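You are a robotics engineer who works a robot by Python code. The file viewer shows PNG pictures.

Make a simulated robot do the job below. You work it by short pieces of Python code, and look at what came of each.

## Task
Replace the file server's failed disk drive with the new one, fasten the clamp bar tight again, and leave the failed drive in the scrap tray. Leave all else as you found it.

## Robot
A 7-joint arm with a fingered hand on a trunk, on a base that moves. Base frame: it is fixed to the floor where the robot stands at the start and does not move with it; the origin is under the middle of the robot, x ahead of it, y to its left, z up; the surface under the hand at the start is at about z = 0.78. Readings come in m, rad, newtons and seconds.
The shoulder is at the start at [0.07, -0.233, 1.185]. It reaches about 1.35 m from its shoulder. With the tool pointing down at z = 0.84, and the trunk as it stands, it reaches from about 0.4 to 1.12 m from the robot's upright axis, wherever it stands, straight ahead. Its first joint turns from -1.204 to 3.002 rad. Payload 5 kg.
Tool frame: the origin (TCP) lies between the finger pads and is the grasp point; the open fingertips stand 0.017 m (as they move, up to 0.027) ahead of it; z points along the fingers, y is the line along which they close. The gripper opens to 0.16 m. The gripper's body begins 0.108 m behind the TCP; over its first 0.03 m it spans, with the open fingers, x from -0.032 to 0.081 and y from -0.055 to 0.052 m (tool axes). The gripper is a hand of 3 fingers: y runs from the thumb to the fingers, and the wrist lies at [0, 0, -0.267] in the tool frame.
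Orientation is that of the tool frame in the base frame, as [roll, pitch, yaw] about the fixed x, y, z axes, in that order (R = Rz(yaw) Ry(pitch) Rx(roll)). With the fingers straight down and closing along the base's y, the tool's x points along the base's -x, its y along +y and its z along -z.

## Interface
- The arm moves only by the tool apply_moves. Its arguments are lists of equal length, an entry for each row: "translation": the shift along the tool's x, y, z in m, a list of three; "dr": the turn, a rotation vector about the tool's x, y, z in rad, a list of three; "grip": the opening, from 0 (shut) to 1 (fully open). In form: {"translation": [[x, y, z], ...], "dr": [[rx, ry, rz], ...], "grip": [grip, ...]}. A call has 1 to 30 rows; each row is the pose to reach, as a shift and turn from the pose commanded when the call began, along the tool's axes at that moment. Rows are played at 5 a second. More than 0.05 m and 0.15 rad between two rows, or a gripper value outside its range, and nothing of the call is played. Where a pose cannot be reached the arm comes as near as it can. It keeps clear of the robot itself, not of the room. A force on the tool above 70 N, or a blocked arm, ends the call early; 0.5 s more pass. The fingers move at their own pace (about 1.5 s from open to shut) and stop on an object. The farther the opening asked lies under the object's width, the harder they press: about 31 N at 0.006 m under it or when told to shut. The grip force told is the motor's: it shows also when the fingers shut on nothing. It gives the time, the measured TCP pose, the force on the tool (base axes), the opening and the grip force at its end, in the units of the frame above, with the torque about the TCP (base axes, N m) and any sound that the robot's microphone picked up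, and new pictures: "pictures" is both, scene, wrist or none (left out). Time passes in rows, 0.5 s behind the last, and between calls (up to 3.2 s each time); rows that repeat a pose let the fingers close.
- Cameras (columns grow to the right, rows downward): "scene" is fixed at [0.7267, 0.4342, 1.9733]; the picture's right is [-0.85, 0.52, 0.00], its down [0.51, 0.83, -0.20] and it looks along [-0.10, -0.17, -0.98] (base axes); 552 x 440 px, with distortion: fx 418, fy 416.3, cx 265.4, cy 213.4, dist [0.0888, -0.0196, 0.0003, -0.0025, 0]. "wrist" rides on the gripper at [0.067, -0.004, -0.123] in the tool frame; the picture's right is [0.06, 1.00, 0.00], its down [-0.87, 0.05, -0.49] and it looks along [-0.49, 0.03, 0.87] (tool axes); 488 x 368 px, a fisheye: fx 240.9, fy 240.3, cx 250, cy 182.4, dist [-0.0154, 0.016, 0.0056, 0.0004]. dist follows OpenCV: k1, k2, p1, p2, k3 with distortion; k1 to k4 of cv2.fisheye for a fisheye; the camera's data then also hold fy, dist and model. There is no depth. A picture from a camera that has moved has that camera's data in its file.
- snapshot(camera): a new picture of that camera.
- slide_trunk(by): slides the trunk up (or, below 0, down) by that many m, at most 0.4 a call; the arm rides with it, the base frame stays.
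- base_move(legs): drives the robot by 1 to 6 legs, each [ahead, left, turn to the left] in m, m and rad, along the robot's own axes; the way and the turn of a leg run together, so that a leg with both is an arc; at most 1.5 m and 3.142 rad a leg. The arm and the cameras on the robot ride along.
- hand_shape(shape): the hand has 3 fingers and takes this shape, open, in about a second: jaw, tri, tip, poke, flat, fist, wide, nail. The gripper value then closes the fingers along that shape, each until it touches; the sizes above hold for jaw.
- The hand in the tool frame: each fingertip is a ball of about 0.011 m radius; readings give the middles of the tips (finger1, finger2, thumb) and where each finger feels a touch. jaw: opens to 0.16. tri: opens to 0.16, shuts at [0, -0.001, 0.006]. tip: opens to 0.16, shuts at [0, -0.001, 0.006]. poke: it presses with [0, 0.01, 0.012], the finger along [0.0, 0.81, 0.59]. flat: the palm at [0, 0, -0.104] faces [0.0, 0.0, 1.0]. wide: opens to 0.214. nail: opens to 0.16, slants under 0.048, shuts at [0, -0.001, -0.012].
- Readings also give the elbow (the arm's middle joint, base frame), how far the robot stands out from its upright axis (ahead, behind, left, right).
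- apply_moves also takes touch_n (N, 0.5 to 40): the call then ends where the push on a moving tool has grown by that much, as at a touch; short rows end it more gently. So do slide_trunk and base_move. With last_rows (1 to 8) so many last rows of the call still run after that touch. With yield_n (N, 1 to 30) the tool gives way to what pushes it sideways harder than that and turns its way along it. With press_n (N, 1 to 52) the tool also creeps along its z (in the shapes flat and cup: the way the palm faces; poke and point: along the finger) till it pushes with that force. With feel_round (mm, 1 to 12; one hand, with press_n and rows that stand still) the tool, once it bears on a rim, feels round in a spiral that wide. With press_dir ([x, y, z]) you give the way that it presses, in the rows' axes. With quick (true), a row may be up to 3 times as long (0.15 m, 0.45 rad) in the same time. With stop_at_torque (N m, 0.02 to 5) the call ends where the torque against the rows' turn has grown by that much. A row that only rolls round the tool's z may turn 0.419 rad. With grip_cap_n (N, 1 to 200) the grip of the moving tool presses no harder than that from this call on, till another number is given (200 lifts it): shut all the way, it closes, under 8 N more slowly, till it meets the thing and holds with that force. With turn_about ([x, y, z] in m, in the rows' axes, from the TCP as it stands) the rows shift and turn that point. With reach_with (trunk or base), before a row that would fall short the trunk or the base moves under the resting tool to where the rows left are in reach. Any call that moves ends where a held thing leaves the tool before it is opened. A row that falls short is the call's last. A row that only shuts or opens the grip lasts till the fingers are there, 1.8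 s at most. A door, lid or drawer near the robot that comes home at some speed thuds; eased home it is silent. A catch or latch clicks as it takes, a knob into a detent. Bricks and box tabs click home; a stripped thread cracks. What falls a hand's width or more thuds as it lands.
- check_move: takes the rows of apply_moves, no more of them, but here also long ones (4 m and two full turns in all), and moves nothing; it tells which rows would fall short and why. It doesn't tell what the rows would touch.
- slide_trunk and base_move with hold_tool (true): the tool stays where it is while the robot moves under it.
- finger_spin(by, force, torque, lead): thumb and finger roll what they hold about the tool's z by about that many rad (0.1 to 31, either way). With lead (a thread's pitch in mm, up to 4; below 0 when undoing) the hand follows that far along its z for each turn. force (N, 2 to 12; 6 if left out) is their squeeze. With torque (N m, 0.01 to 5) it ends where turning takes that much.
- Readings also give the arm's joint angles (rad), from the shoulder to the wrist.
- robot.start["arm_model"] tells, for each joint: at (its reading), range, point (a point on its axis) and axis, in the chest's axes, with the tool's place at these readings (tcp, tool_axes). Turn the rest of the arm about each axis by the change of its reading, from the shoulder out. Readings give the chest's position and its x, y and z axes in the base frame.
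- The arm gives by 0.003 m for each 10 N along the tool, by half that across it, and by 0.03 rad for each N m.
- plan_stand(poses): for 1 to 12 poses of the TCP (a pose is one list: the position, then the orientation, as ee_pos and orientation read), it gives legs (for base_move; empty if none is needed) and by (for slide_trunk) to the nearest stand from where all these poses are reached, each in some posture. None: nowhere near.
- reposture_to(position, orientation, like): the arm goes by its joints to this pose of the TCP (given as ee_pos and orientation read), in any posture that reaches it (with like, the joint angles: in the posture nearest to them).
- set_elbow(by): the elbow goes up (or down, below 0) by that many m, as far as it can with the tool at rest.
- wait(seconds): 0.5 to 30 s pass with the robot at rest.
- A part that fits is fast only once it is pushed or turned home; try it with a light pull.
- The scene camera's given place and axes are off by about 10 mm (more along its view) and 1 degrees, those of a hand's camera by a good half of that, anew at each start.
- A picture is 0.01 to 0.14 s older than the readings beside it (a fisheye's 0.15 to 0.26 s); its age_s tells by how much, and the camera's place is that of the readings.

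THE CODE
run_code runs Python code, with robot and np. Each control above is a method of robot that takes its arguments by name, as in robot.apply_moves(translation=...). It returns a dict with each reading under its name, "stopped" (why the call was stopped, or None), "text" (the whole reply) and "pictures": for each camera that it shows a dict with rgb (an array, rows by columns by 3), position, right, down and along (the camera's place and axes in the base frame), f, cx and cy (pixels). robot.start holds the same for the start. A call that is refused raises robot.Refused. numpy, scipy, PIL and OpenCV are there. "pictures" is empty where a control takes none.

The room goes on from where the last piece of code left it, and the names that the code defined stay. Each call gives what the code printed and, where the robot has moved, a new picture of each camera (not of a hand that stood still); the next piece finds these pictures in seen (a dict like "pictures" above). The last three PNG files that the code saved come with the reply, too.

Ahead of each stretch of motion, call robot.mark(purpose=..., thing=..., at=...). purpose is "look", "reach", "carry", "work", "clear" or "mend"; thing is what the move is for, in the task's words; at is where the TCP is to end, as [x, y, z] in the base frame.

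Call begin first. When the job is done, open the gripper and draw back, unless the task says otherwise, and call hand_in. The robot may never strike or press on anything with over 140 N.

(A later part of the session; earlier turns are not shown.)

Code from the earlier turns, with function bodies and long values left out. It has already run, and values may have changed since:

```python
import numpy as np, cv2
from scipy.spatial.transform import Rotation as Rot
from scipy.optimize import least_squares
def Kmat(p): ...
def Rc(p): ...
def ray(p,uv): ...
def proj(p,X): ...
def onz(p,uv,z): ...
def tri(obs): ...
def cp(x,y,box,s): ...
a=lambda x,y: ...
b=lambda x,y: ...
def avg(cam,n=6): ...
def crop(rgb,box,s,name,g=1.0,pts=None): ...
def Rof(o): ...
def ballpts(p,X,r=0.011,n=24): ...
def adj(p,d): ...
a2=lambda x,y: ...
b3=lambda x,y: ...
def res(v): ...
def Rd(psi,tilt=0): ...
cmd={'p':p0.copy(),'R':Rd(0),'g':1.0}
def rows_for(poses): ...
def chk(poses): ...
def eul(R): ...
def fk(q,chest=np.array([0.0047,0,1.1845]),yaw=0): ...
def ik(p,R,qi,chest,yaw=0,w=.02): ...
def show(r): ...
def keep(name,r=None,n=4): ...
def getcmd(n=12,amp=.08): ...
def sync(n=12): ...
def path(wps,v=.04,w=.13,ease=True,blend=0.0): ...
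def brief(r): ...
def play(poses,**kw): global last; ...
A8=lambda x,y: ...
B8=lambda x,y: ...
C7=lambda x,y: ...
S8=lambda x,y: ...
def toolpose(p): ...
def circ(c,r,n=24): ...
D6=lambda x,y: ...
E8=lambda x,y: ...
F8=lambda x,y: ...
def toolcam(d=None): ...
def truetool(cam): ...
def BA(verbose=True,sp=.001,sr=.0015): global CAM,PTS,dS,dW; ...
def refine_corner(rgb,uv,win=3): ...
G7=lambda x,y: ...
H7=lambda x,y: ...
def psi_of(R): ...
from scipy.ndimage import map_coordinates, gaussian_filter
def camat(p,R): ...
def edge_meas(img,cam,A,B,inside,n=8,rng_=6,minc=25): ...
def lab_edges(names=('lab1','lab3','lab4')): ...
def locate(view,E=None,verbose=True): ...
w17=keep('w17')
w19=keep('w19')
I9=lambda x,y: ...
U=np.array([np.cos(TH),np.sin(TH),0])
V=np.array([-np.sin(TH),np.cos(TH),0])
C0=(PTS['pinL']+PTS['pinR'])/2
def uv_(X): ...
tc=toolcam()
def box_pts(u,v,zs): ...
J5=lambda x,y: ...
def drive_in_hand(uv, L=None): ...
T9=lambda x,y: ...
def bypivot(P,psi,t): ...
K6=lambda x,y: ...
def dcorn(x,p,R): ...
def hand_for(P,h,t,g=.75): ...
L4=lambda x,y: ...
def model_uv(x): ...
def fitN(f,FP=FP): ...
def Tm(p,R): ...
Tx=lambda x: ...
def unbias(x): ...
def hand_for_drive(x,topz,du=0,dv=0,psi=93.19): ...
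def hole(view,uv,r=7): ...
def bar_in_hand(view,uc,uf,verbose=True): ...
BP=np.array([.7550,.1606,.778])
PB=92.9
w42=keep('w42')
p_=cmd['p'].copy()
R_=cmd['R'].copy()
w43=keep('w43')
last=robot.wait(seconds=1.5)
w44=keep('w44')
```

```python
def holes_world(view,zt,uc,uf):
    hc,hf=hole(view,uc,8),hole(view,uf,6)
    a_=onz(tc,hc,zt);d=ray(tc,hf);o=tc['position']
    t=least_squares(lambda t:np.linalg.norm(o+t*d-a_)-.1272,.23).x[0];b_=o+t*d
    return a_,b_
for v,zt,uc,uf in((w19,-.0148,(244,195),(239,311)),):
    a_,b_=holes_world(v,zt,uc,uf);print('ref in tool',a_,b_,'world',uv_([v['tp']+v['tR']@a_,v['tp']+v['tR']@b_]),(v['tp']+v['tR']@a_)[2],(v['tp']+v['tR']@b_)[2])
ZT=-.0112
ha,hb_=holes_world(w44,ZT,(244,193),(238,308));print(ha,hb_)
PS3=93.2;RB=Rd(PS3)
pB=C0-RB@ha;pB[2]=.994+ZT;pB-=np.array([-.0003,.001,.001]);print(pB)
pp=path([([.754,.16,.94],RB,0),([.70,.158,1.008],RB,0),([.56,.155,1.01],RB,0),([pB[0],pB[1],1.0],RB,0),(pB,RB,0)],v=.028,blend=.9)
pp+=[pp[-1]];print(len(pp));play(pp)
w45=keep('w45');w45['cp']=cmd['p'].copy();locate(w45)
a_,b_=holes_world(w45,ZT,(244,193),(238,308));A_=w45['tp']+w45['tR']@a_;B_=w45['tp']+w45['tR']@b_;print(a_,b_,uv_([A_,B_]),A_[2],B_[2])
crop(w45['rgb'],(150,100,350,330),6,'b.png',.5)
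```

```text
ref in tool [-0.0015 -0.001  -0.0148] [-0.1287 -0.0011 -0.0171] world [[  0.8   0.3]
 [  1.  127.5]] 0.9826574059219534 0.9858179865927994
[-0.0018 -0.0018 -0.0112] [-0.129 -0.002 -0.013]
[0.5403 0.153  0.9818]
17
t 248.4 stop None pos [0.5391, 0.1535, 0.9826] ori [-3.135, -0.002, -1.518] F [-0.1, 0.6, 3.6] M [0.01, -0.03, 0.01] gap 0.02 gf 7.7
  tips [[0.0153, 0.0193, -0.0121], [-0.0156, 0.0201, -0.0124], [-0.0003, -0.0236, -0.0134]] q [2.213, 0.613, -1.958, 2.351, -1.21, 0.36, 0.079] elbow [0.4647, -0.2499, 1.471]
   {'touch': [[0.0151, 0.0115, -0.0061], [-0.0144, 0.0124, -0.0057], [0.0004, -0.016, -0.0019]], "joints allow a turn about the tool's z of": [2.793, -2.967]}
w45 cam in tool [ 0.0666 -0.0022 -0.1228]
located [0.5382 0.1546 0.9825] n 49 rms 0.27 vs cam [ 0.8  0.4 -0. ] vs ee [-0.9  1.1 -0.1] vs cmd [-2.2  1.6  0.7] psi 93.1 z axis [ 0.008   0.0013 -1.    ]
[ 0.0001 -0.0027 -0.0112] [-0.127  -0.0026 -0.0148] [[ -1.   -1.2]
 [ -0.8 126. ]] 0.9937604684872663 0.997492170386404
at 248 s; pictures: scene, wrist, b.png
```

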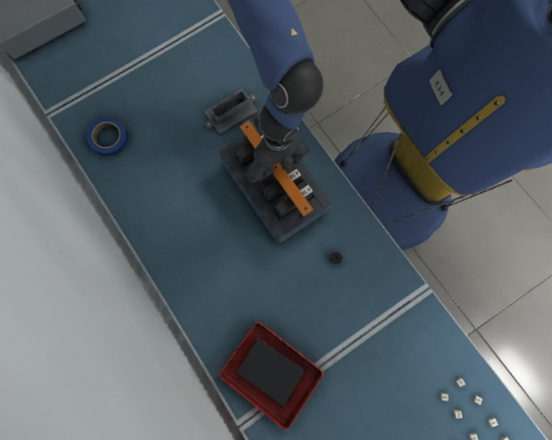

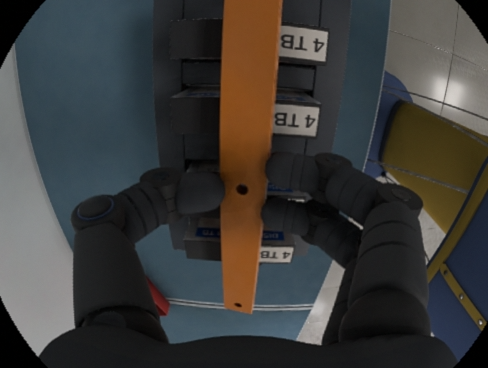

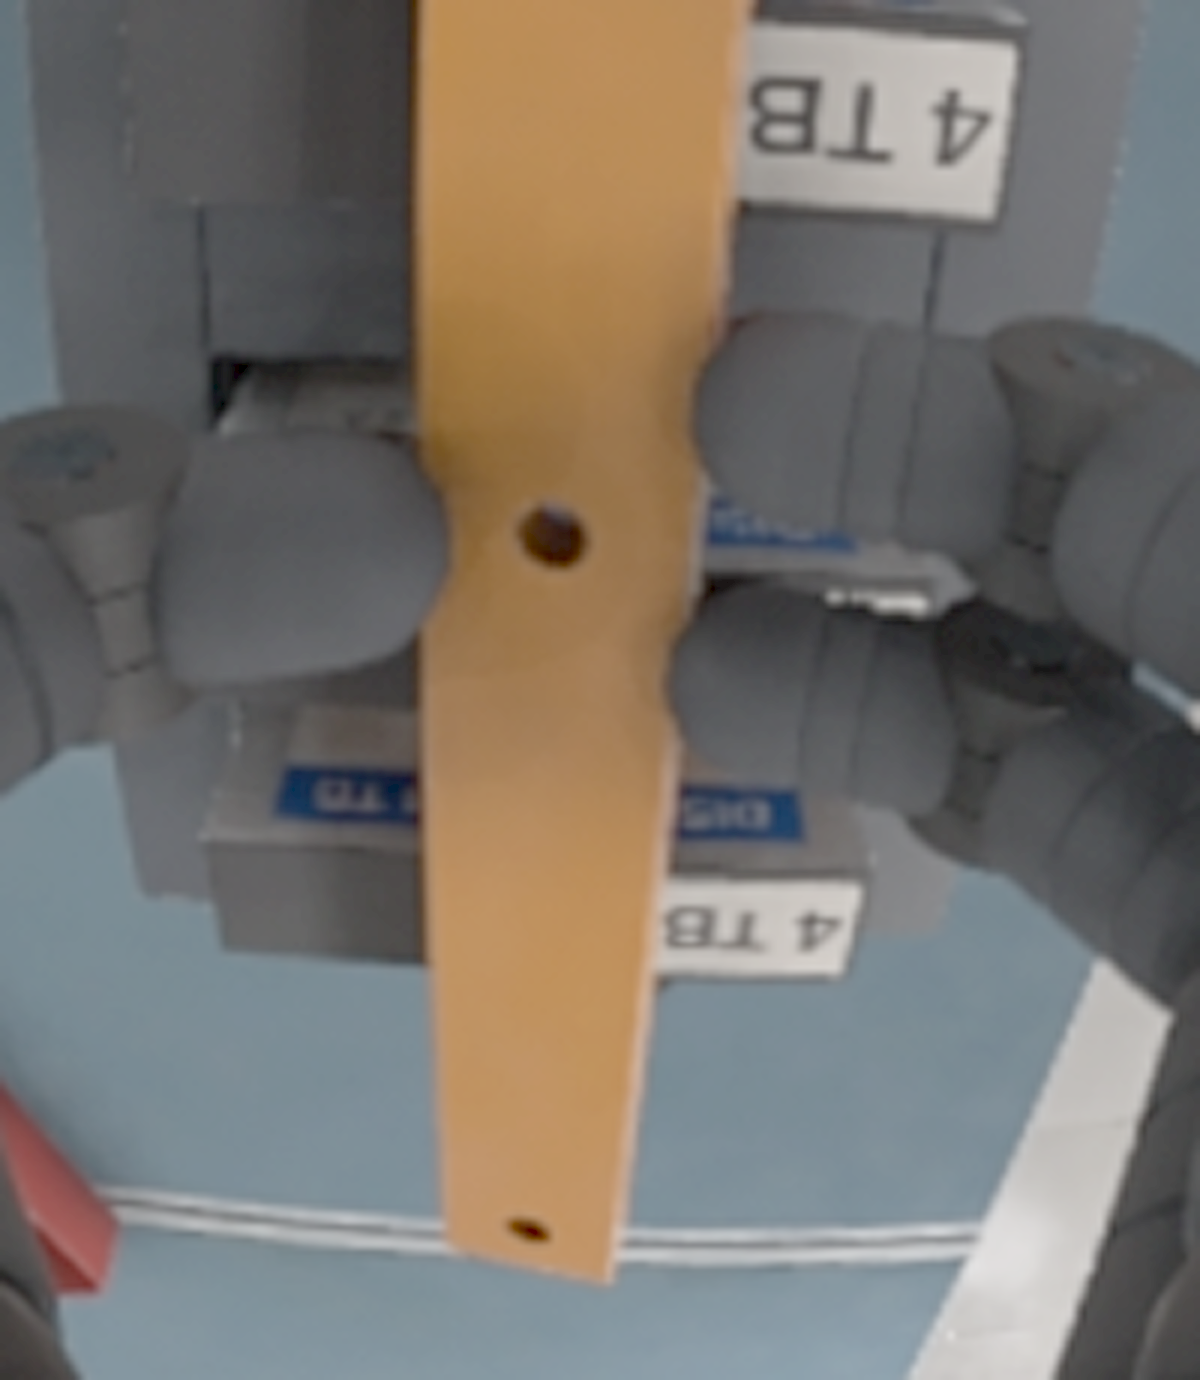

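```python
M6=lambda x,y:cp(x,y,(150,100),6)
def bar_fit(view,uc,uf,corners,z0,zs=.001,roll0=0,pr=True):
    hc,hf=hole(view,uc,8),hole(view,uf,6)
    img=gaussian_filter(view['rgb'][...,0].astype(float)-view['rgb'][...,2].astype(float),.5)
    x=np.r_[onz(tc,hc,z0),roll0,0,0];hw=.0140;th=.010
    for rr in(8,3,2):
        R=Rot.from_rotvec(x[3:6]).as_matrix();M=[]
        s=-1
        for a0,a1 in((.035,.10),(-.135,-.04)):
            A=x[:3]+R@[a0,s*hw,0];B=x[:3]+R@[a1,s*hw,0]
            for X,u,n in edge_meas(img,tc,A,B,x[:3]+R@[(a0+a1)/2,0,0],n=8,rng_=rr,minc=8):M.append(((X-x[:3])@R[:,0],s,u,n))
        a_=np.array([m[0] for m in M]);s_=np.array([m[1] for m in M]);Uu=np.array([m[2] for m in M]);N=np.array([m[3] for m in M])
        def f(x):
            R=Rot.from_rotvec(x[3:6]).as_matrix()
            return np.r_[((proj(tc,x[:3]+np.c_[a_,s_*hw,0*a_]@R.T)-Uu)*N).sum(1)/.8,(proj(tc,x[:3])-hc)/.2,(proj(tc,x[:3]+R@[-.1272,0,0])-hf)/.2,
              ((proj(tc,x[:3]+np.array([[-.1405,-hw,0],[-.1405,hw,0]])@R.T)-corners)/.35).ravel(),(x[2]-z0)/zs]
        s=least_squares(f,x,loss='soft_l1',x_scale=.001);x=s.x
    R=Rot.from_rotvec(x[3:6]).as_matrix()
    print('in hand',x[:3],'rot',np.degrees(x[3:6]),'rms',np.sqrt(np.mean(s.fun**2)).round(2))
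    if 'tp' in view:
        for nm,q in(('hole top',[0,0,0]),('hole bottom',[0,0,th]),('L bottom',[-.1272,0,th]),('R bottom',[.1272,0,th])):
            X=view['tp']+view['tR']@(x[:3]+R@q);print('  ',nm,uv_(X)[0],X[2].round(4))
    return x
bar_fit(w17,(244,197),(239,311),[M6(443,1299),M6(617,1304)],-.0148)
bar_fit(w44,(244,193),(238,308),[M6(443,1279),M6(621,1291)],-.0112)
bar_fit(w45,(242,189),(238,305),[M6(447,1250),M6(612,1283)],-.004,roll0=-.17)
crop(w45['rgb'],(222,170,262,210),22,'b.png',.45,np.r_[proj(w45['cam'],circ(np.r_[C0[:2],.978],.003,12))])
crop(avg('scene',3)['rgb'],(230,115,330,225),9,'a.png',.6)
```

```text
in hand [-0.0002 -0.002  -0.0144] rot [-13.2207  -1.6289  -0.1483] rms 3.54
   hole top [ 1.3 -0.1] 0.9689
   hole bottom [-1.   0.2] 0.9592
   L bottom [ -1.  127.3] 0.9635
   R bottom [  -0.9 -126.9] 0.9549
in hand [-0.0016 -0.0018 -0.0116] rot [-1.915   0.1268  0.0392] rms 1.74
in hand [-0.0035 -0.0029 -0.0046] rot [-10.1038  -0.7514  -0.2926] rms 2.15
   hole top [-0.7  2.4] 0.9872
   hole bottom [-2.4  2.5] 0.9773
   L bottom [ -2.6 129.7] 0.9792
   R bottom [  -2.2 -124.7] 0.9755
at 248 s; pictures: b.png, a.png
```

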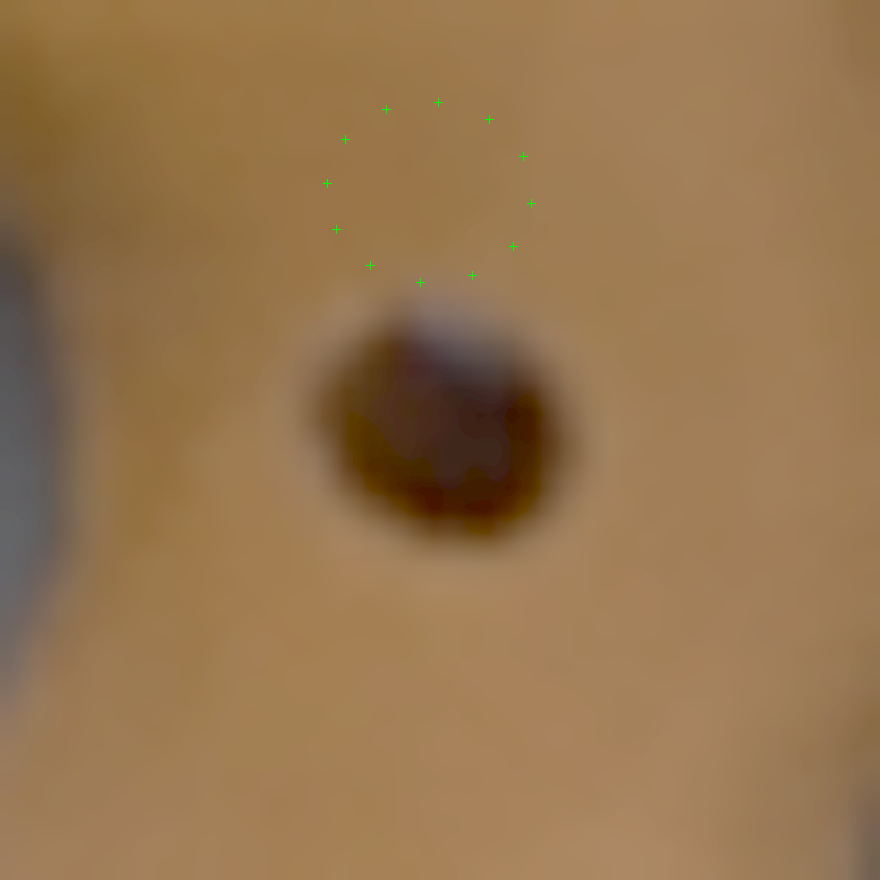

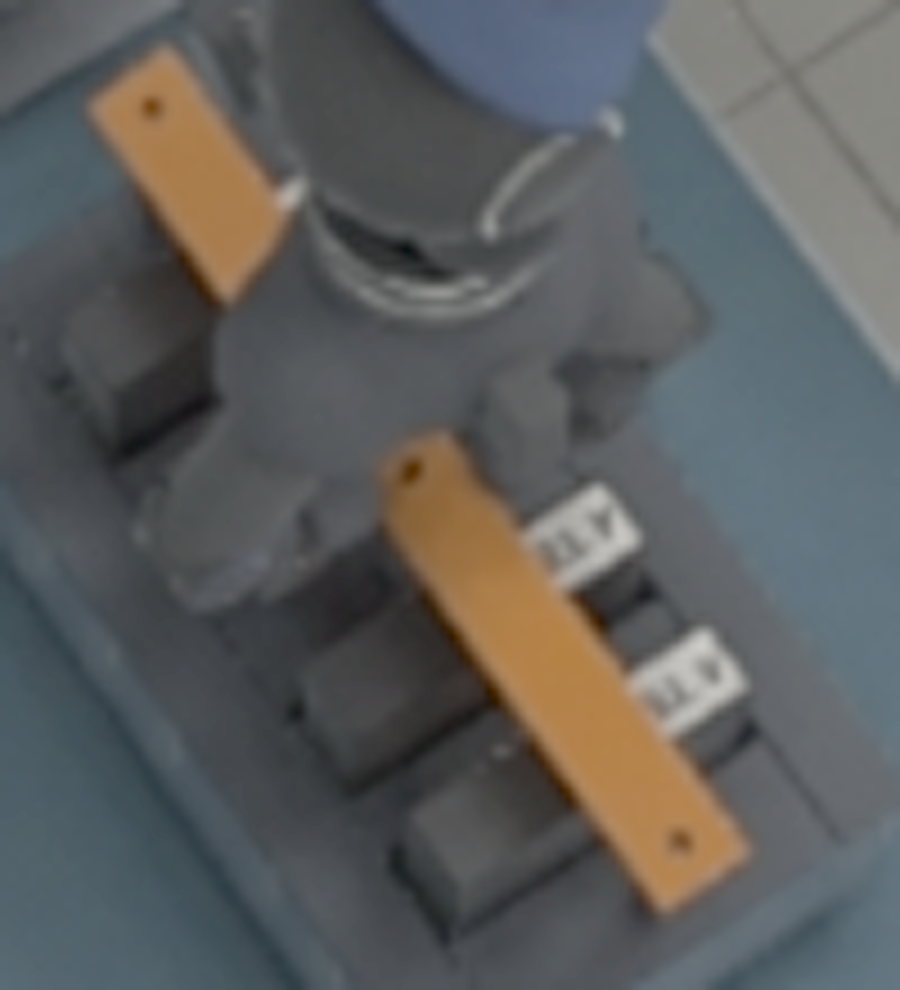

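```python
robot.mark(purpose='mend',thing='clamp bar',at=[.5425,.151,.975])
p_=cmd['p'].copy();dl=.0021*U-.0024*V
play([(p_+dl*f,RB,0) for f in(.2,.4,.6,.8,1,1,1)])
w46=keep('w46');w46['cp']=cmd['p'].copy();locate(w46)
crop(w46['rgb'],(150,100,350,330),6,'b.png',.5)
crop(avg('scene',3)['rgb'],(230,115,330,225),9,'a.png',.6)
```

```text
t 250.0 stop None pos [0.5417, 0.1511, 0.9813] ori [-3.137, 0.0, -1.517] F [-0.8, -0.7, -0.1] M [-0.01, 0.0, -0.05] gap 0.0199 gf 7.4
  tips [[0.0153, 0.0193, -0.0121], [-0.0156, 0.0201, -0.0124], [-0.0003, -0.0236, -0.0134]] q [2.213, 0.616, -1.962, 2.346, -1.213, 0.36, 0.066] elbow [0.4626, -0.2526, 1.4616]
   {'mean force': [-0.17, -0.07, -0.52], 'touch': [[0.0145, 0.0111, -0.0067], [-0.0153, 0.0116, -0.0064], [0.0, -0.0151, -0.0018]], "joints allow a turn about the tool's z of": [2.967, -2.967]}
w46 cam in tool [ 0.0659 -0.0025 -0.1234]
located [0.5405 0.1515 0.9821] n 48 rms 0.27 vs cam [ 0.  -0.8  0.3] vs ee [-1.2  0.4  0.8] vs cmd [-2.1  0.8  0.3] psi 93.06 z axis [ 0.0067  0.0015 -1.    ]
at 250 s; pictures: scene, wrist, b.png, a.png
```

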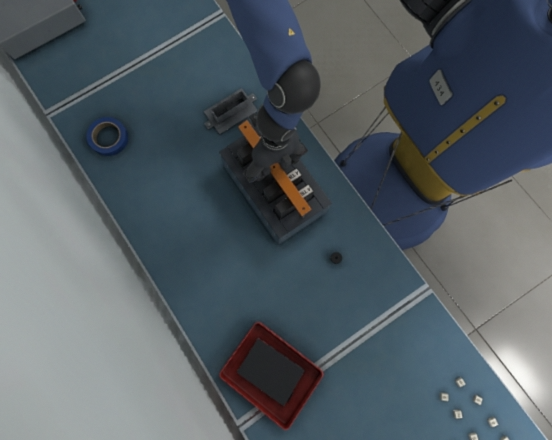

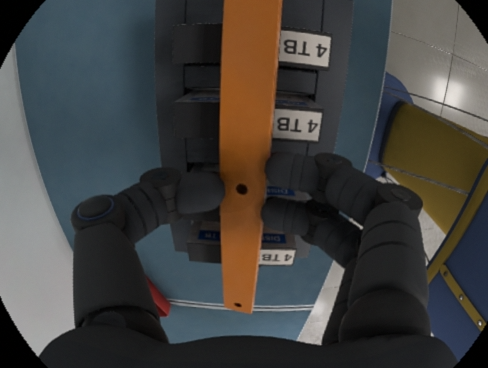

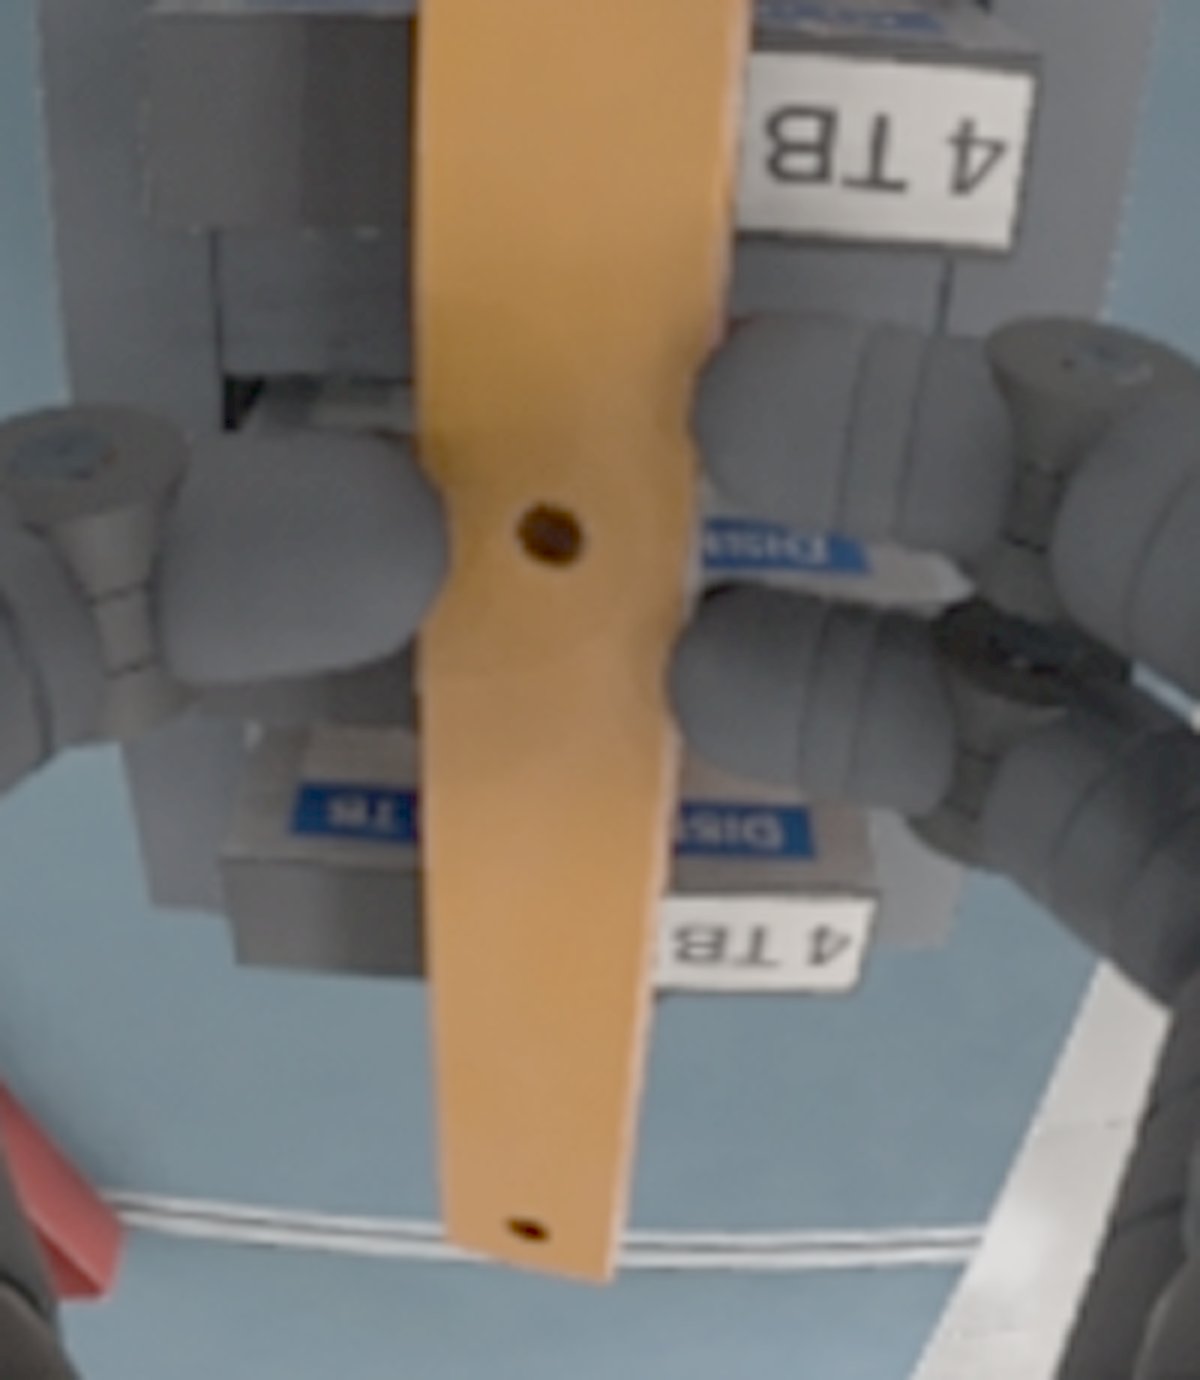

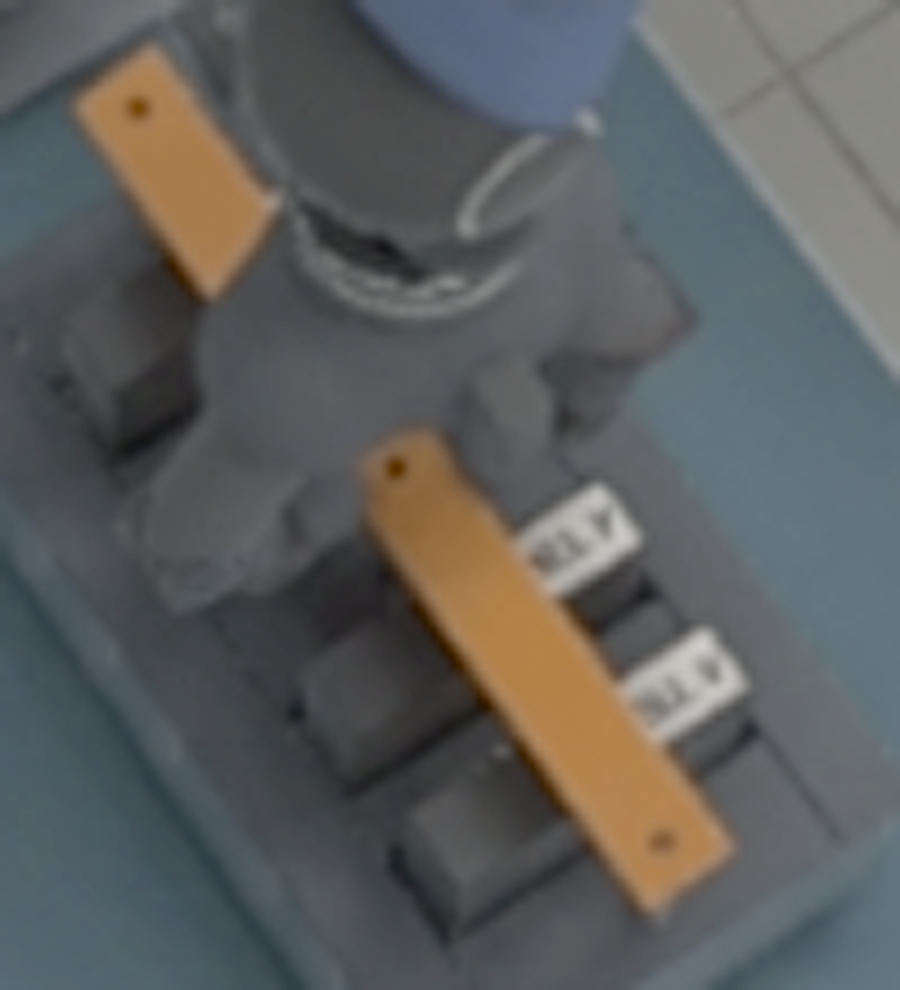

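```python
xb=bar_fit(w46,(242,189),(238,305),[M6(447,1249),M6(612,1283)],-.004,roll0=-.17)
Hb=xb[:3]+Rot.from_rotvec(xb[3:6]).as_matrix()@[0,0,.008]
p_=cmd['p'].copy()+.0004*V+.0002*U;piv=p_+RB@Hb
def rolled(a,dz):
    R=RB@Rot.from_euler('x',a,degrees=True).as_matrix();return (piv+[0,0,-dz]-R@Hb,R,0)
print((rolled(8.5,0)[1]@Rot.from_rotvec(xb[3:6]).as_matrix())[:,2])
play([rolled(0,.001),rolled(.5,.002),rolled(2,.003),rolled(4,.0035),rolled(6,.004),rolled(8,.0045),rolled(8.5,.005),rolled(8.5,.005)],touch_n=5)
w47=keep('w47');w47['cp']=cmd['p'].copy();locate(w47)
crop(w47['rgb'],(150,100,350,330),6,'b.png',.5)
crop(avg('scene',3)['rgb'],(230,115,330,225),9,'a.png',.6)
```

```text
in hand [-0.0034 -0.0032 -0.0043] rot [-11.092   -0.836   -0.3325] rms 2.24
   hole top [ 1.7 -0.9] 0.9864
   hole bottom [-0.2 -0.7] 0.9766
   L bottom [ -0.3 126.4] 0.9787
   R bottom [  -0.  -127.9] 0.9745
[-0.046   0.0114 -0.9989]
t 251.8 stop None pos [0.5402, 0.153, 0.9762] ori [-2.988, 0.002, -1.519] F [-0.1, -0.2, -0.8] M [0.0, 0.01, 0.03] gap 0.0198 gf 8.2
  tips [[0.0153, 0.0193, -0.0121], [-0.0146, 0.019, -0.0121], [-0.0003, -0.0236, -0.0134]] q [2.229, 0.614, -1.957, 2.435, -1.204, 0.201, 0.152] elbow [0.4568, -0.2518, 1.4738]
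   {'touch': [[0.0158, 0.0109, -0.0069], [-0.0139, 0.0114, -0.0055], [-0.0006, -0.0162, -0.0023]], "joints allow a turn about the tool's z of": [2.793, -3.142]}
cmd [0.5408 0.1516 0.9755] dp [-1.4082  0.4968 -1.0701] dR deg [-0.0644 -0.1808 -0.0974] fit 0.00035 meas-cmd [-0.6063  1.4405  0.7487]
w47 cam in tool [ 0.0669 -0.005  -0.1232]
located [0.5408 0.153  0.9779] n 48 rms 0.3 vs cam [-0.1  0.   1.5] vs ee [ 0.6 -0.   1.7] vs cmd [0.  1.4 2.5] psi 93.14 z axis [ 0.1524  0.0086 -0.9883]
at 252 s; pictures: scene, wrist, b.png, a.png
```

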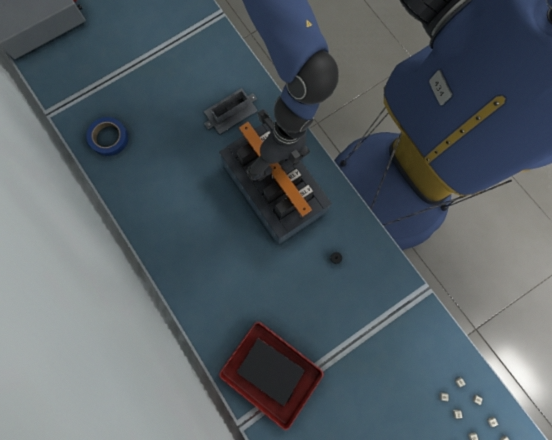

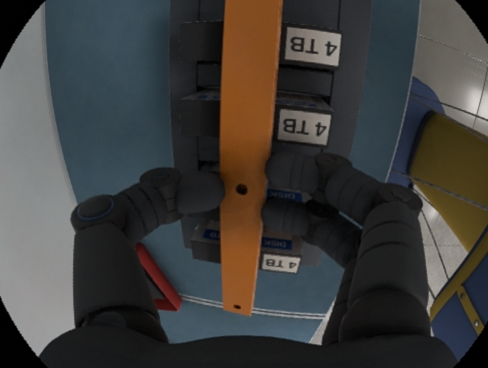

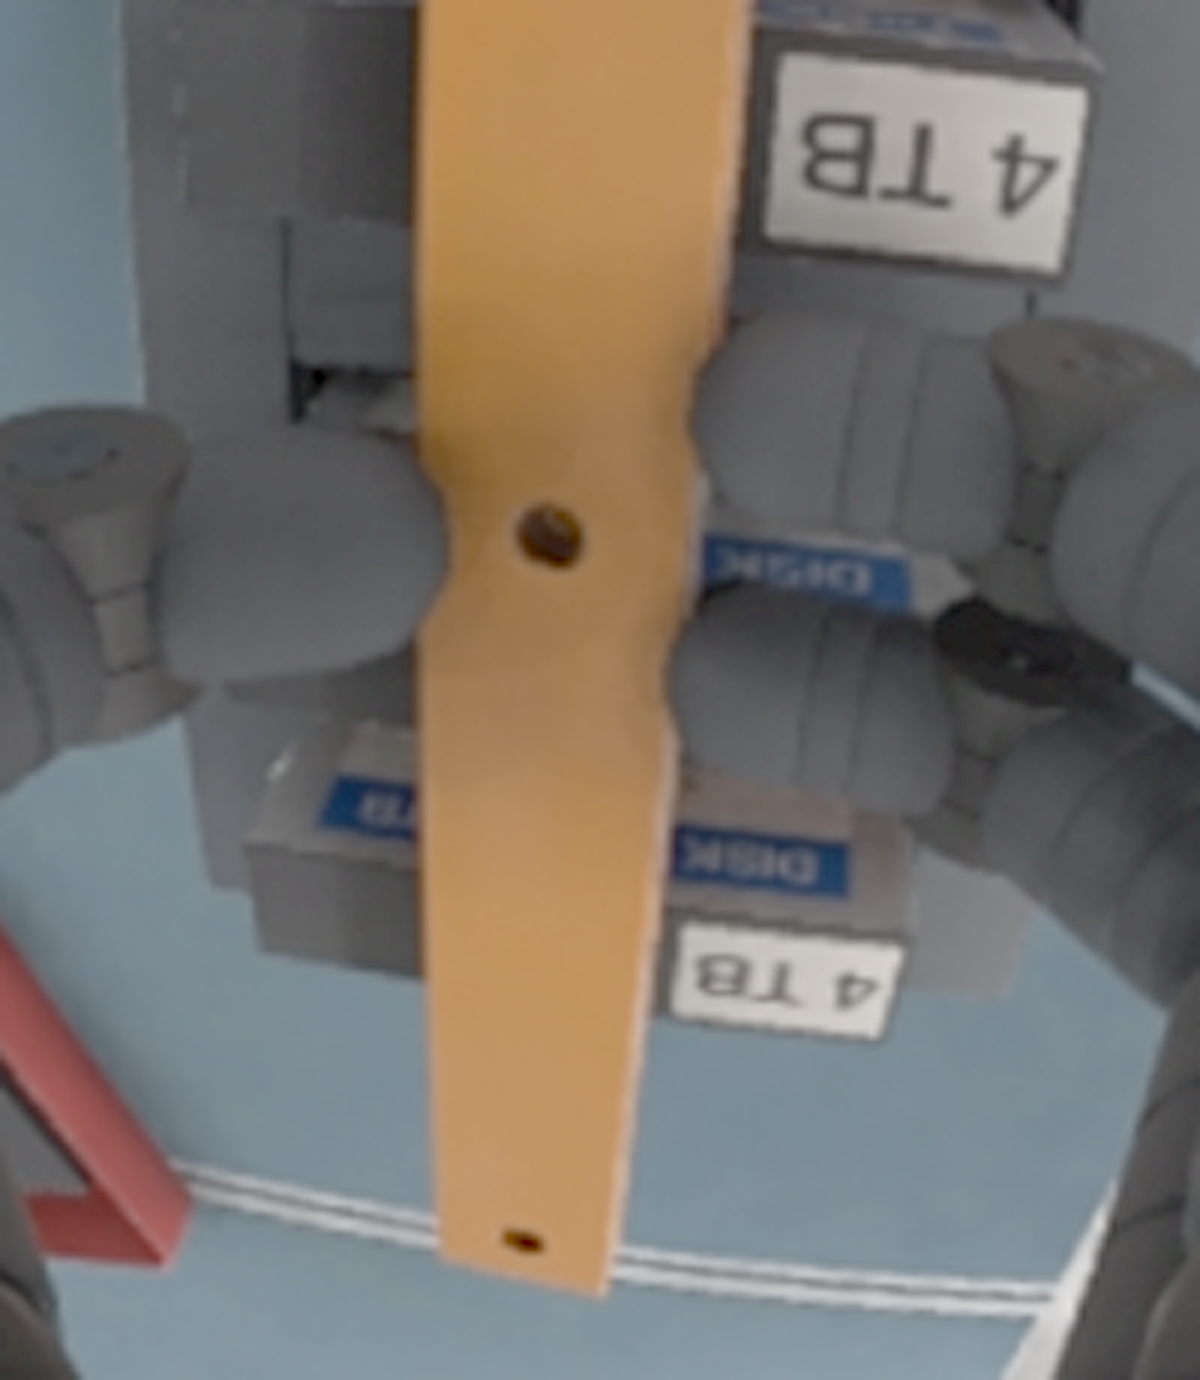

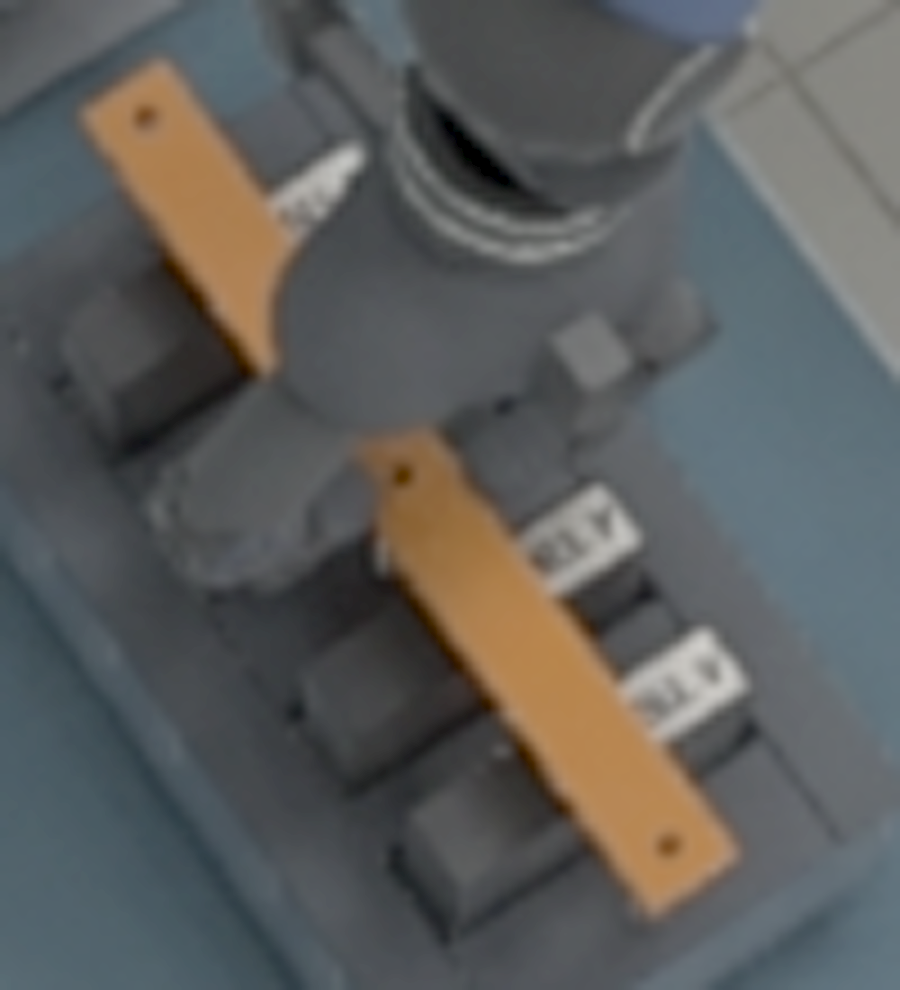

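```python
robot.mark(purpose='carry',thing='clamp bar',at=[.541,.152,.964])
xb=bar_fit(w47,(242,189),(237,307),[M6(440,1262),M6(606,1298)],-.004,roll0=-.19)
p_,R_=cmd['p'].copy(),cmd['R'].copy()
play([(p_+[0,0,-dz],R_,0) for dz in np.arange(.0015,.0166,.0015)],touch_n=5)
w48=keep('w48');w48['cp']=cmd['p'].copy();locate(w48)
crop(w48['rgb'],(150,100,350,330),6,'b.png',.5)
crop(avg('scene',3)['rgb'],(230,115,330,225),9,'a.png',.6)
```

```text
in hand [-0.0036 -0.0033 -0.0043] rot [-12.2189  -1.9978  -0.194 ] rms 2.1
   hole top [1.6 0.8] 0.9827
   hole bottom [1.  1.1] 0.9727
   L bottom [  0.6 128.2] 0.9771
   R bottom [   1.4 -126. ] 0.9683
t 253.4 stop stopped in row 5: the force on the tool changed by as much as was asked; the commanded pose now lies on the row's line, as far along as the tool got pos [0.5409, 0.152, 0.9723] ori [-2.988, 0.002, -1.517] F [-0.6, 3.0, 0.7] M [0.0, -0.02, 0.01] gap 0.0199 gf 7.9
  tips [[0.0153, 0.0193, -0.0121], [-0.0153, 0.0201, -0.0119], [-0.0003, -0.0236, -0.0134]] q [2.22, 0.614, -1.96, 2.435, -1.204, 0.188, 0.152] elbow [0.4601, -0.2566, 1.468]
   {'touch': [[0.0166, 0.0123, -0.0055], [-0.0141, 0.0122, -0.0054], [-0.0014, -0.0165, -0.0007]], "joints allow a turn about the tool's z of": [2.793, -3.142], 'stopped in row 5': "the force on the tool changed by as much as was asked; the commanded pose now lies on the row's line, as far along as the tool got"}
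cmd [0.541  0.1513 0.9706] dp [ 0.2169 -0.2375 11.6927] dR deg [-0.1029 -0.151  -0.0645] fit 0.0004 meas-cmd [-0.1232  0.6781  1.656 ]
w48 cam in tool [ 0.067  -0.0039 -0.1211]
located [0.5411 0.1529 0.9721] n 52 rms 0.27 vs cam [0.1 0.9 1.8] vs ee [ 0.2  0.9 -0.2] vs cmd [0.  1.6 1.5] psi 93.14 z axis [ 0.1514  0.0094 -0.9884]
at 253 s; pictures: scene, wrist, b.png, a.png
```

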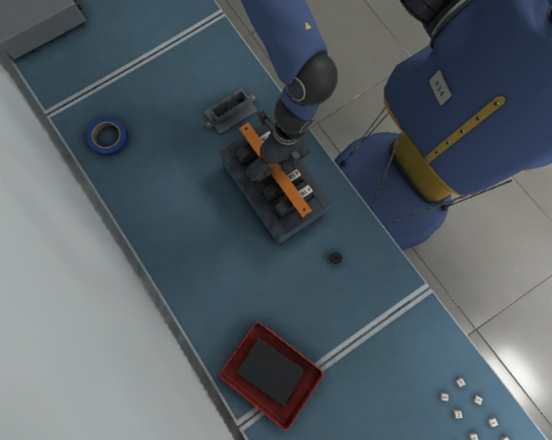

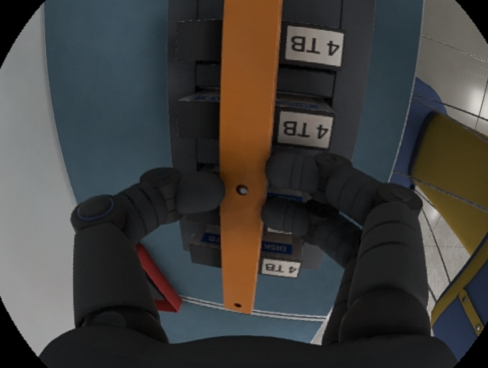

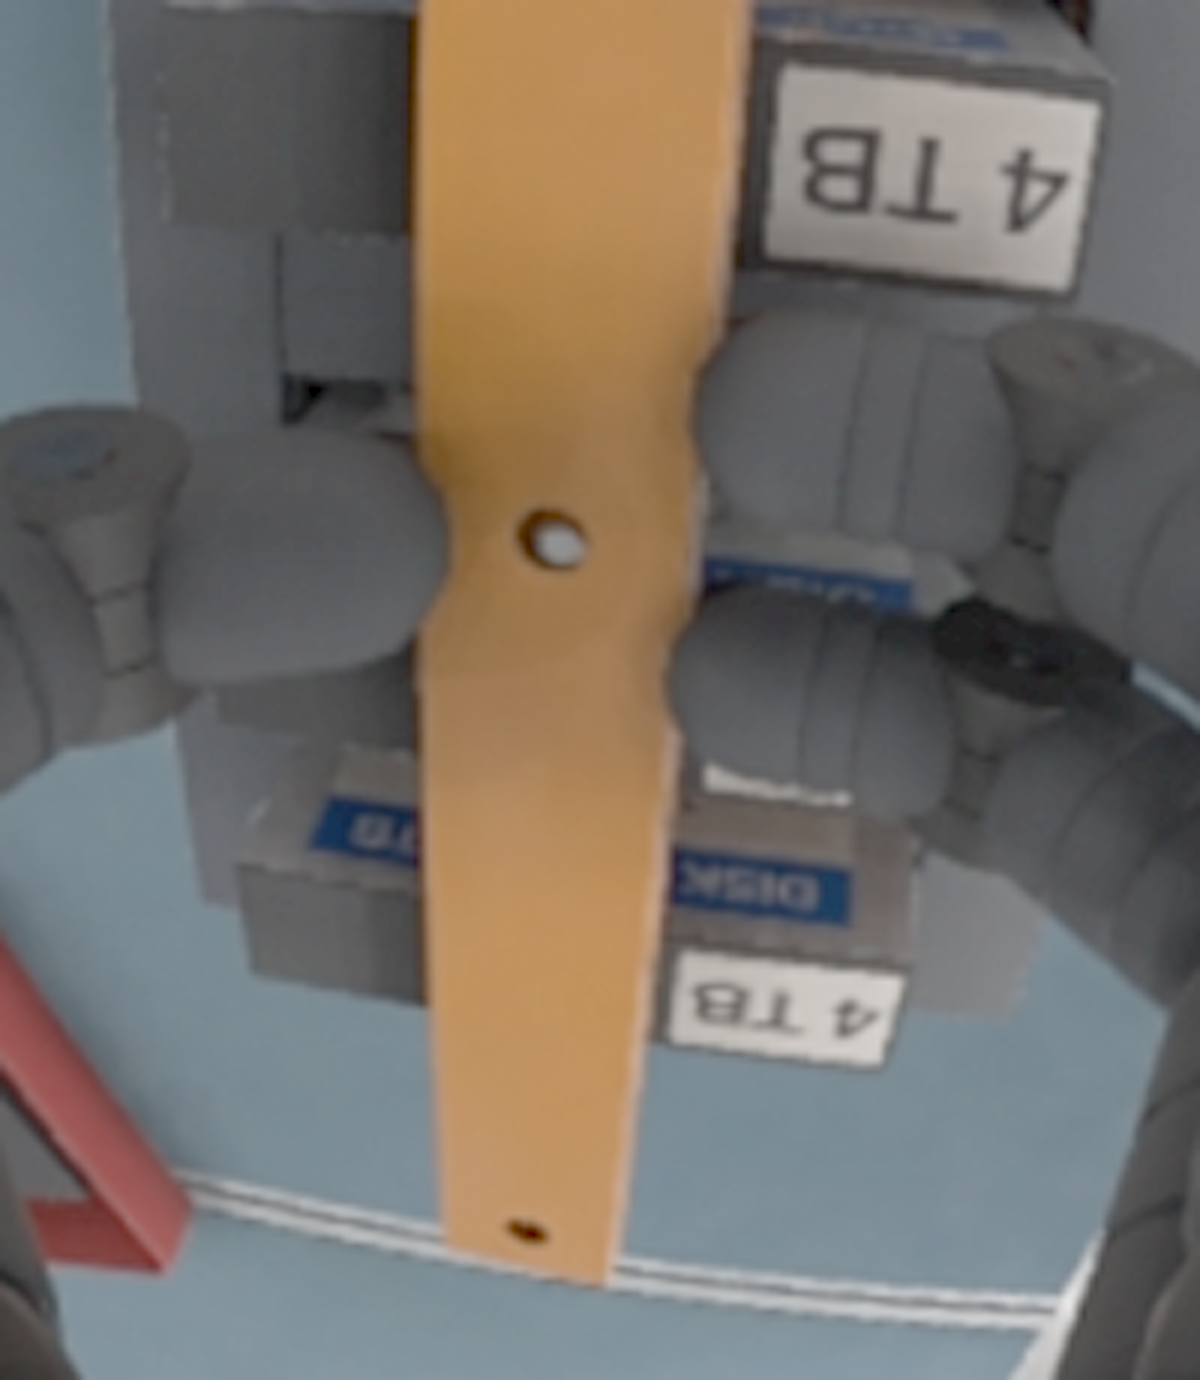

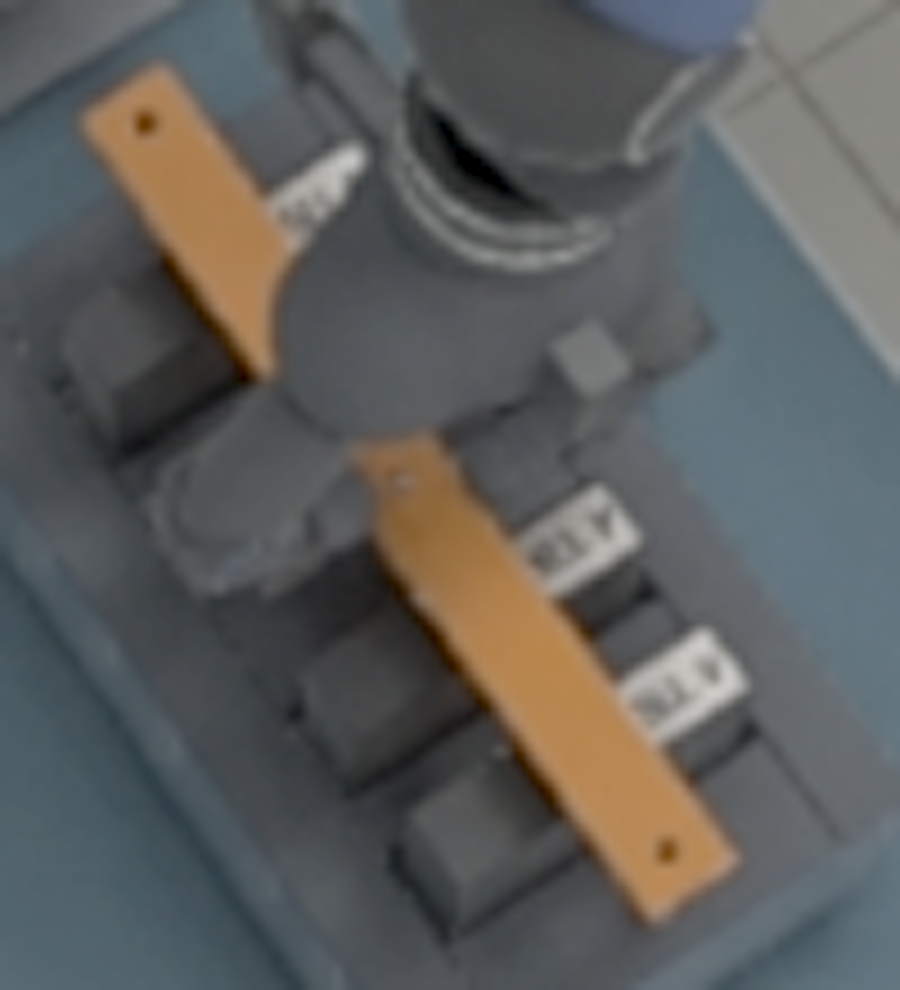

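```python
p_,R_=cmd['p'].copy()+.0007*V-.0003*U,cmd['R'].copy()
play([(p_+[0,0,-dz],R_,0) for dz in np.arange(0,.0121,.0012)],touch_n=6)
w49=keep('w49');w49['cp']=cmd['p'].copy();locate(w49)
crop(w49['rgb'],(150,100,350,330),6,'b.png',.5)
crop(avg('scene',3)['rgb'],(230,115,330,225),9,'a.png',.6)
```

```text
t 255.9 stop None pos [0.5402, 0.1521, 0.9613] ori [-2.987, 0.001, -1.519] F [1.4, 0.1, 2.9] M [0.0, -0.04, 0.01] gap 0.0196 gf 7.9
  tips [[0.0153, 0.0193, -0.0121], [-0.0153, 0.0201, -0.0119], [-0.0003, -0.0236, -0.0134]] q [2.203, 0.611, -1.963, 2.44, -1.203, 0.166, 0.159] elbow [0.4624, -0.2499, 1.4612]
   {'touch': [[0.0164, 0.0124, -0.0064], [-0.0154, 0.0105, -0.007], [-0.0001, -0.0162, -0.0018]], "joints allow a turn about the tool's z of": [2.793, -3.142]}
cmd [0.5407 0.152  0.9588] dp [0.0016 0.0298 0.1293] dR deg [0.0086 0.0958 0.1045] fit 0.00041 meas-cmd [-0.4856  0.0664  2.5267]
w49 cam in tool [ 0.0661 -0.0027 -0.1237]
located [0.5406 0.1532 0.9625] n 56 rms 0.31 vs cam [2.  0.2 0.6] vs ee [0.4 1.1 1.2] vs cmd [-0.1  1.2  3.7] psi 93.1 z axis [ 0.1533  0.0096 -0.9881]
at 256 s; pictures: scene, wrist, b.png, a.png
```

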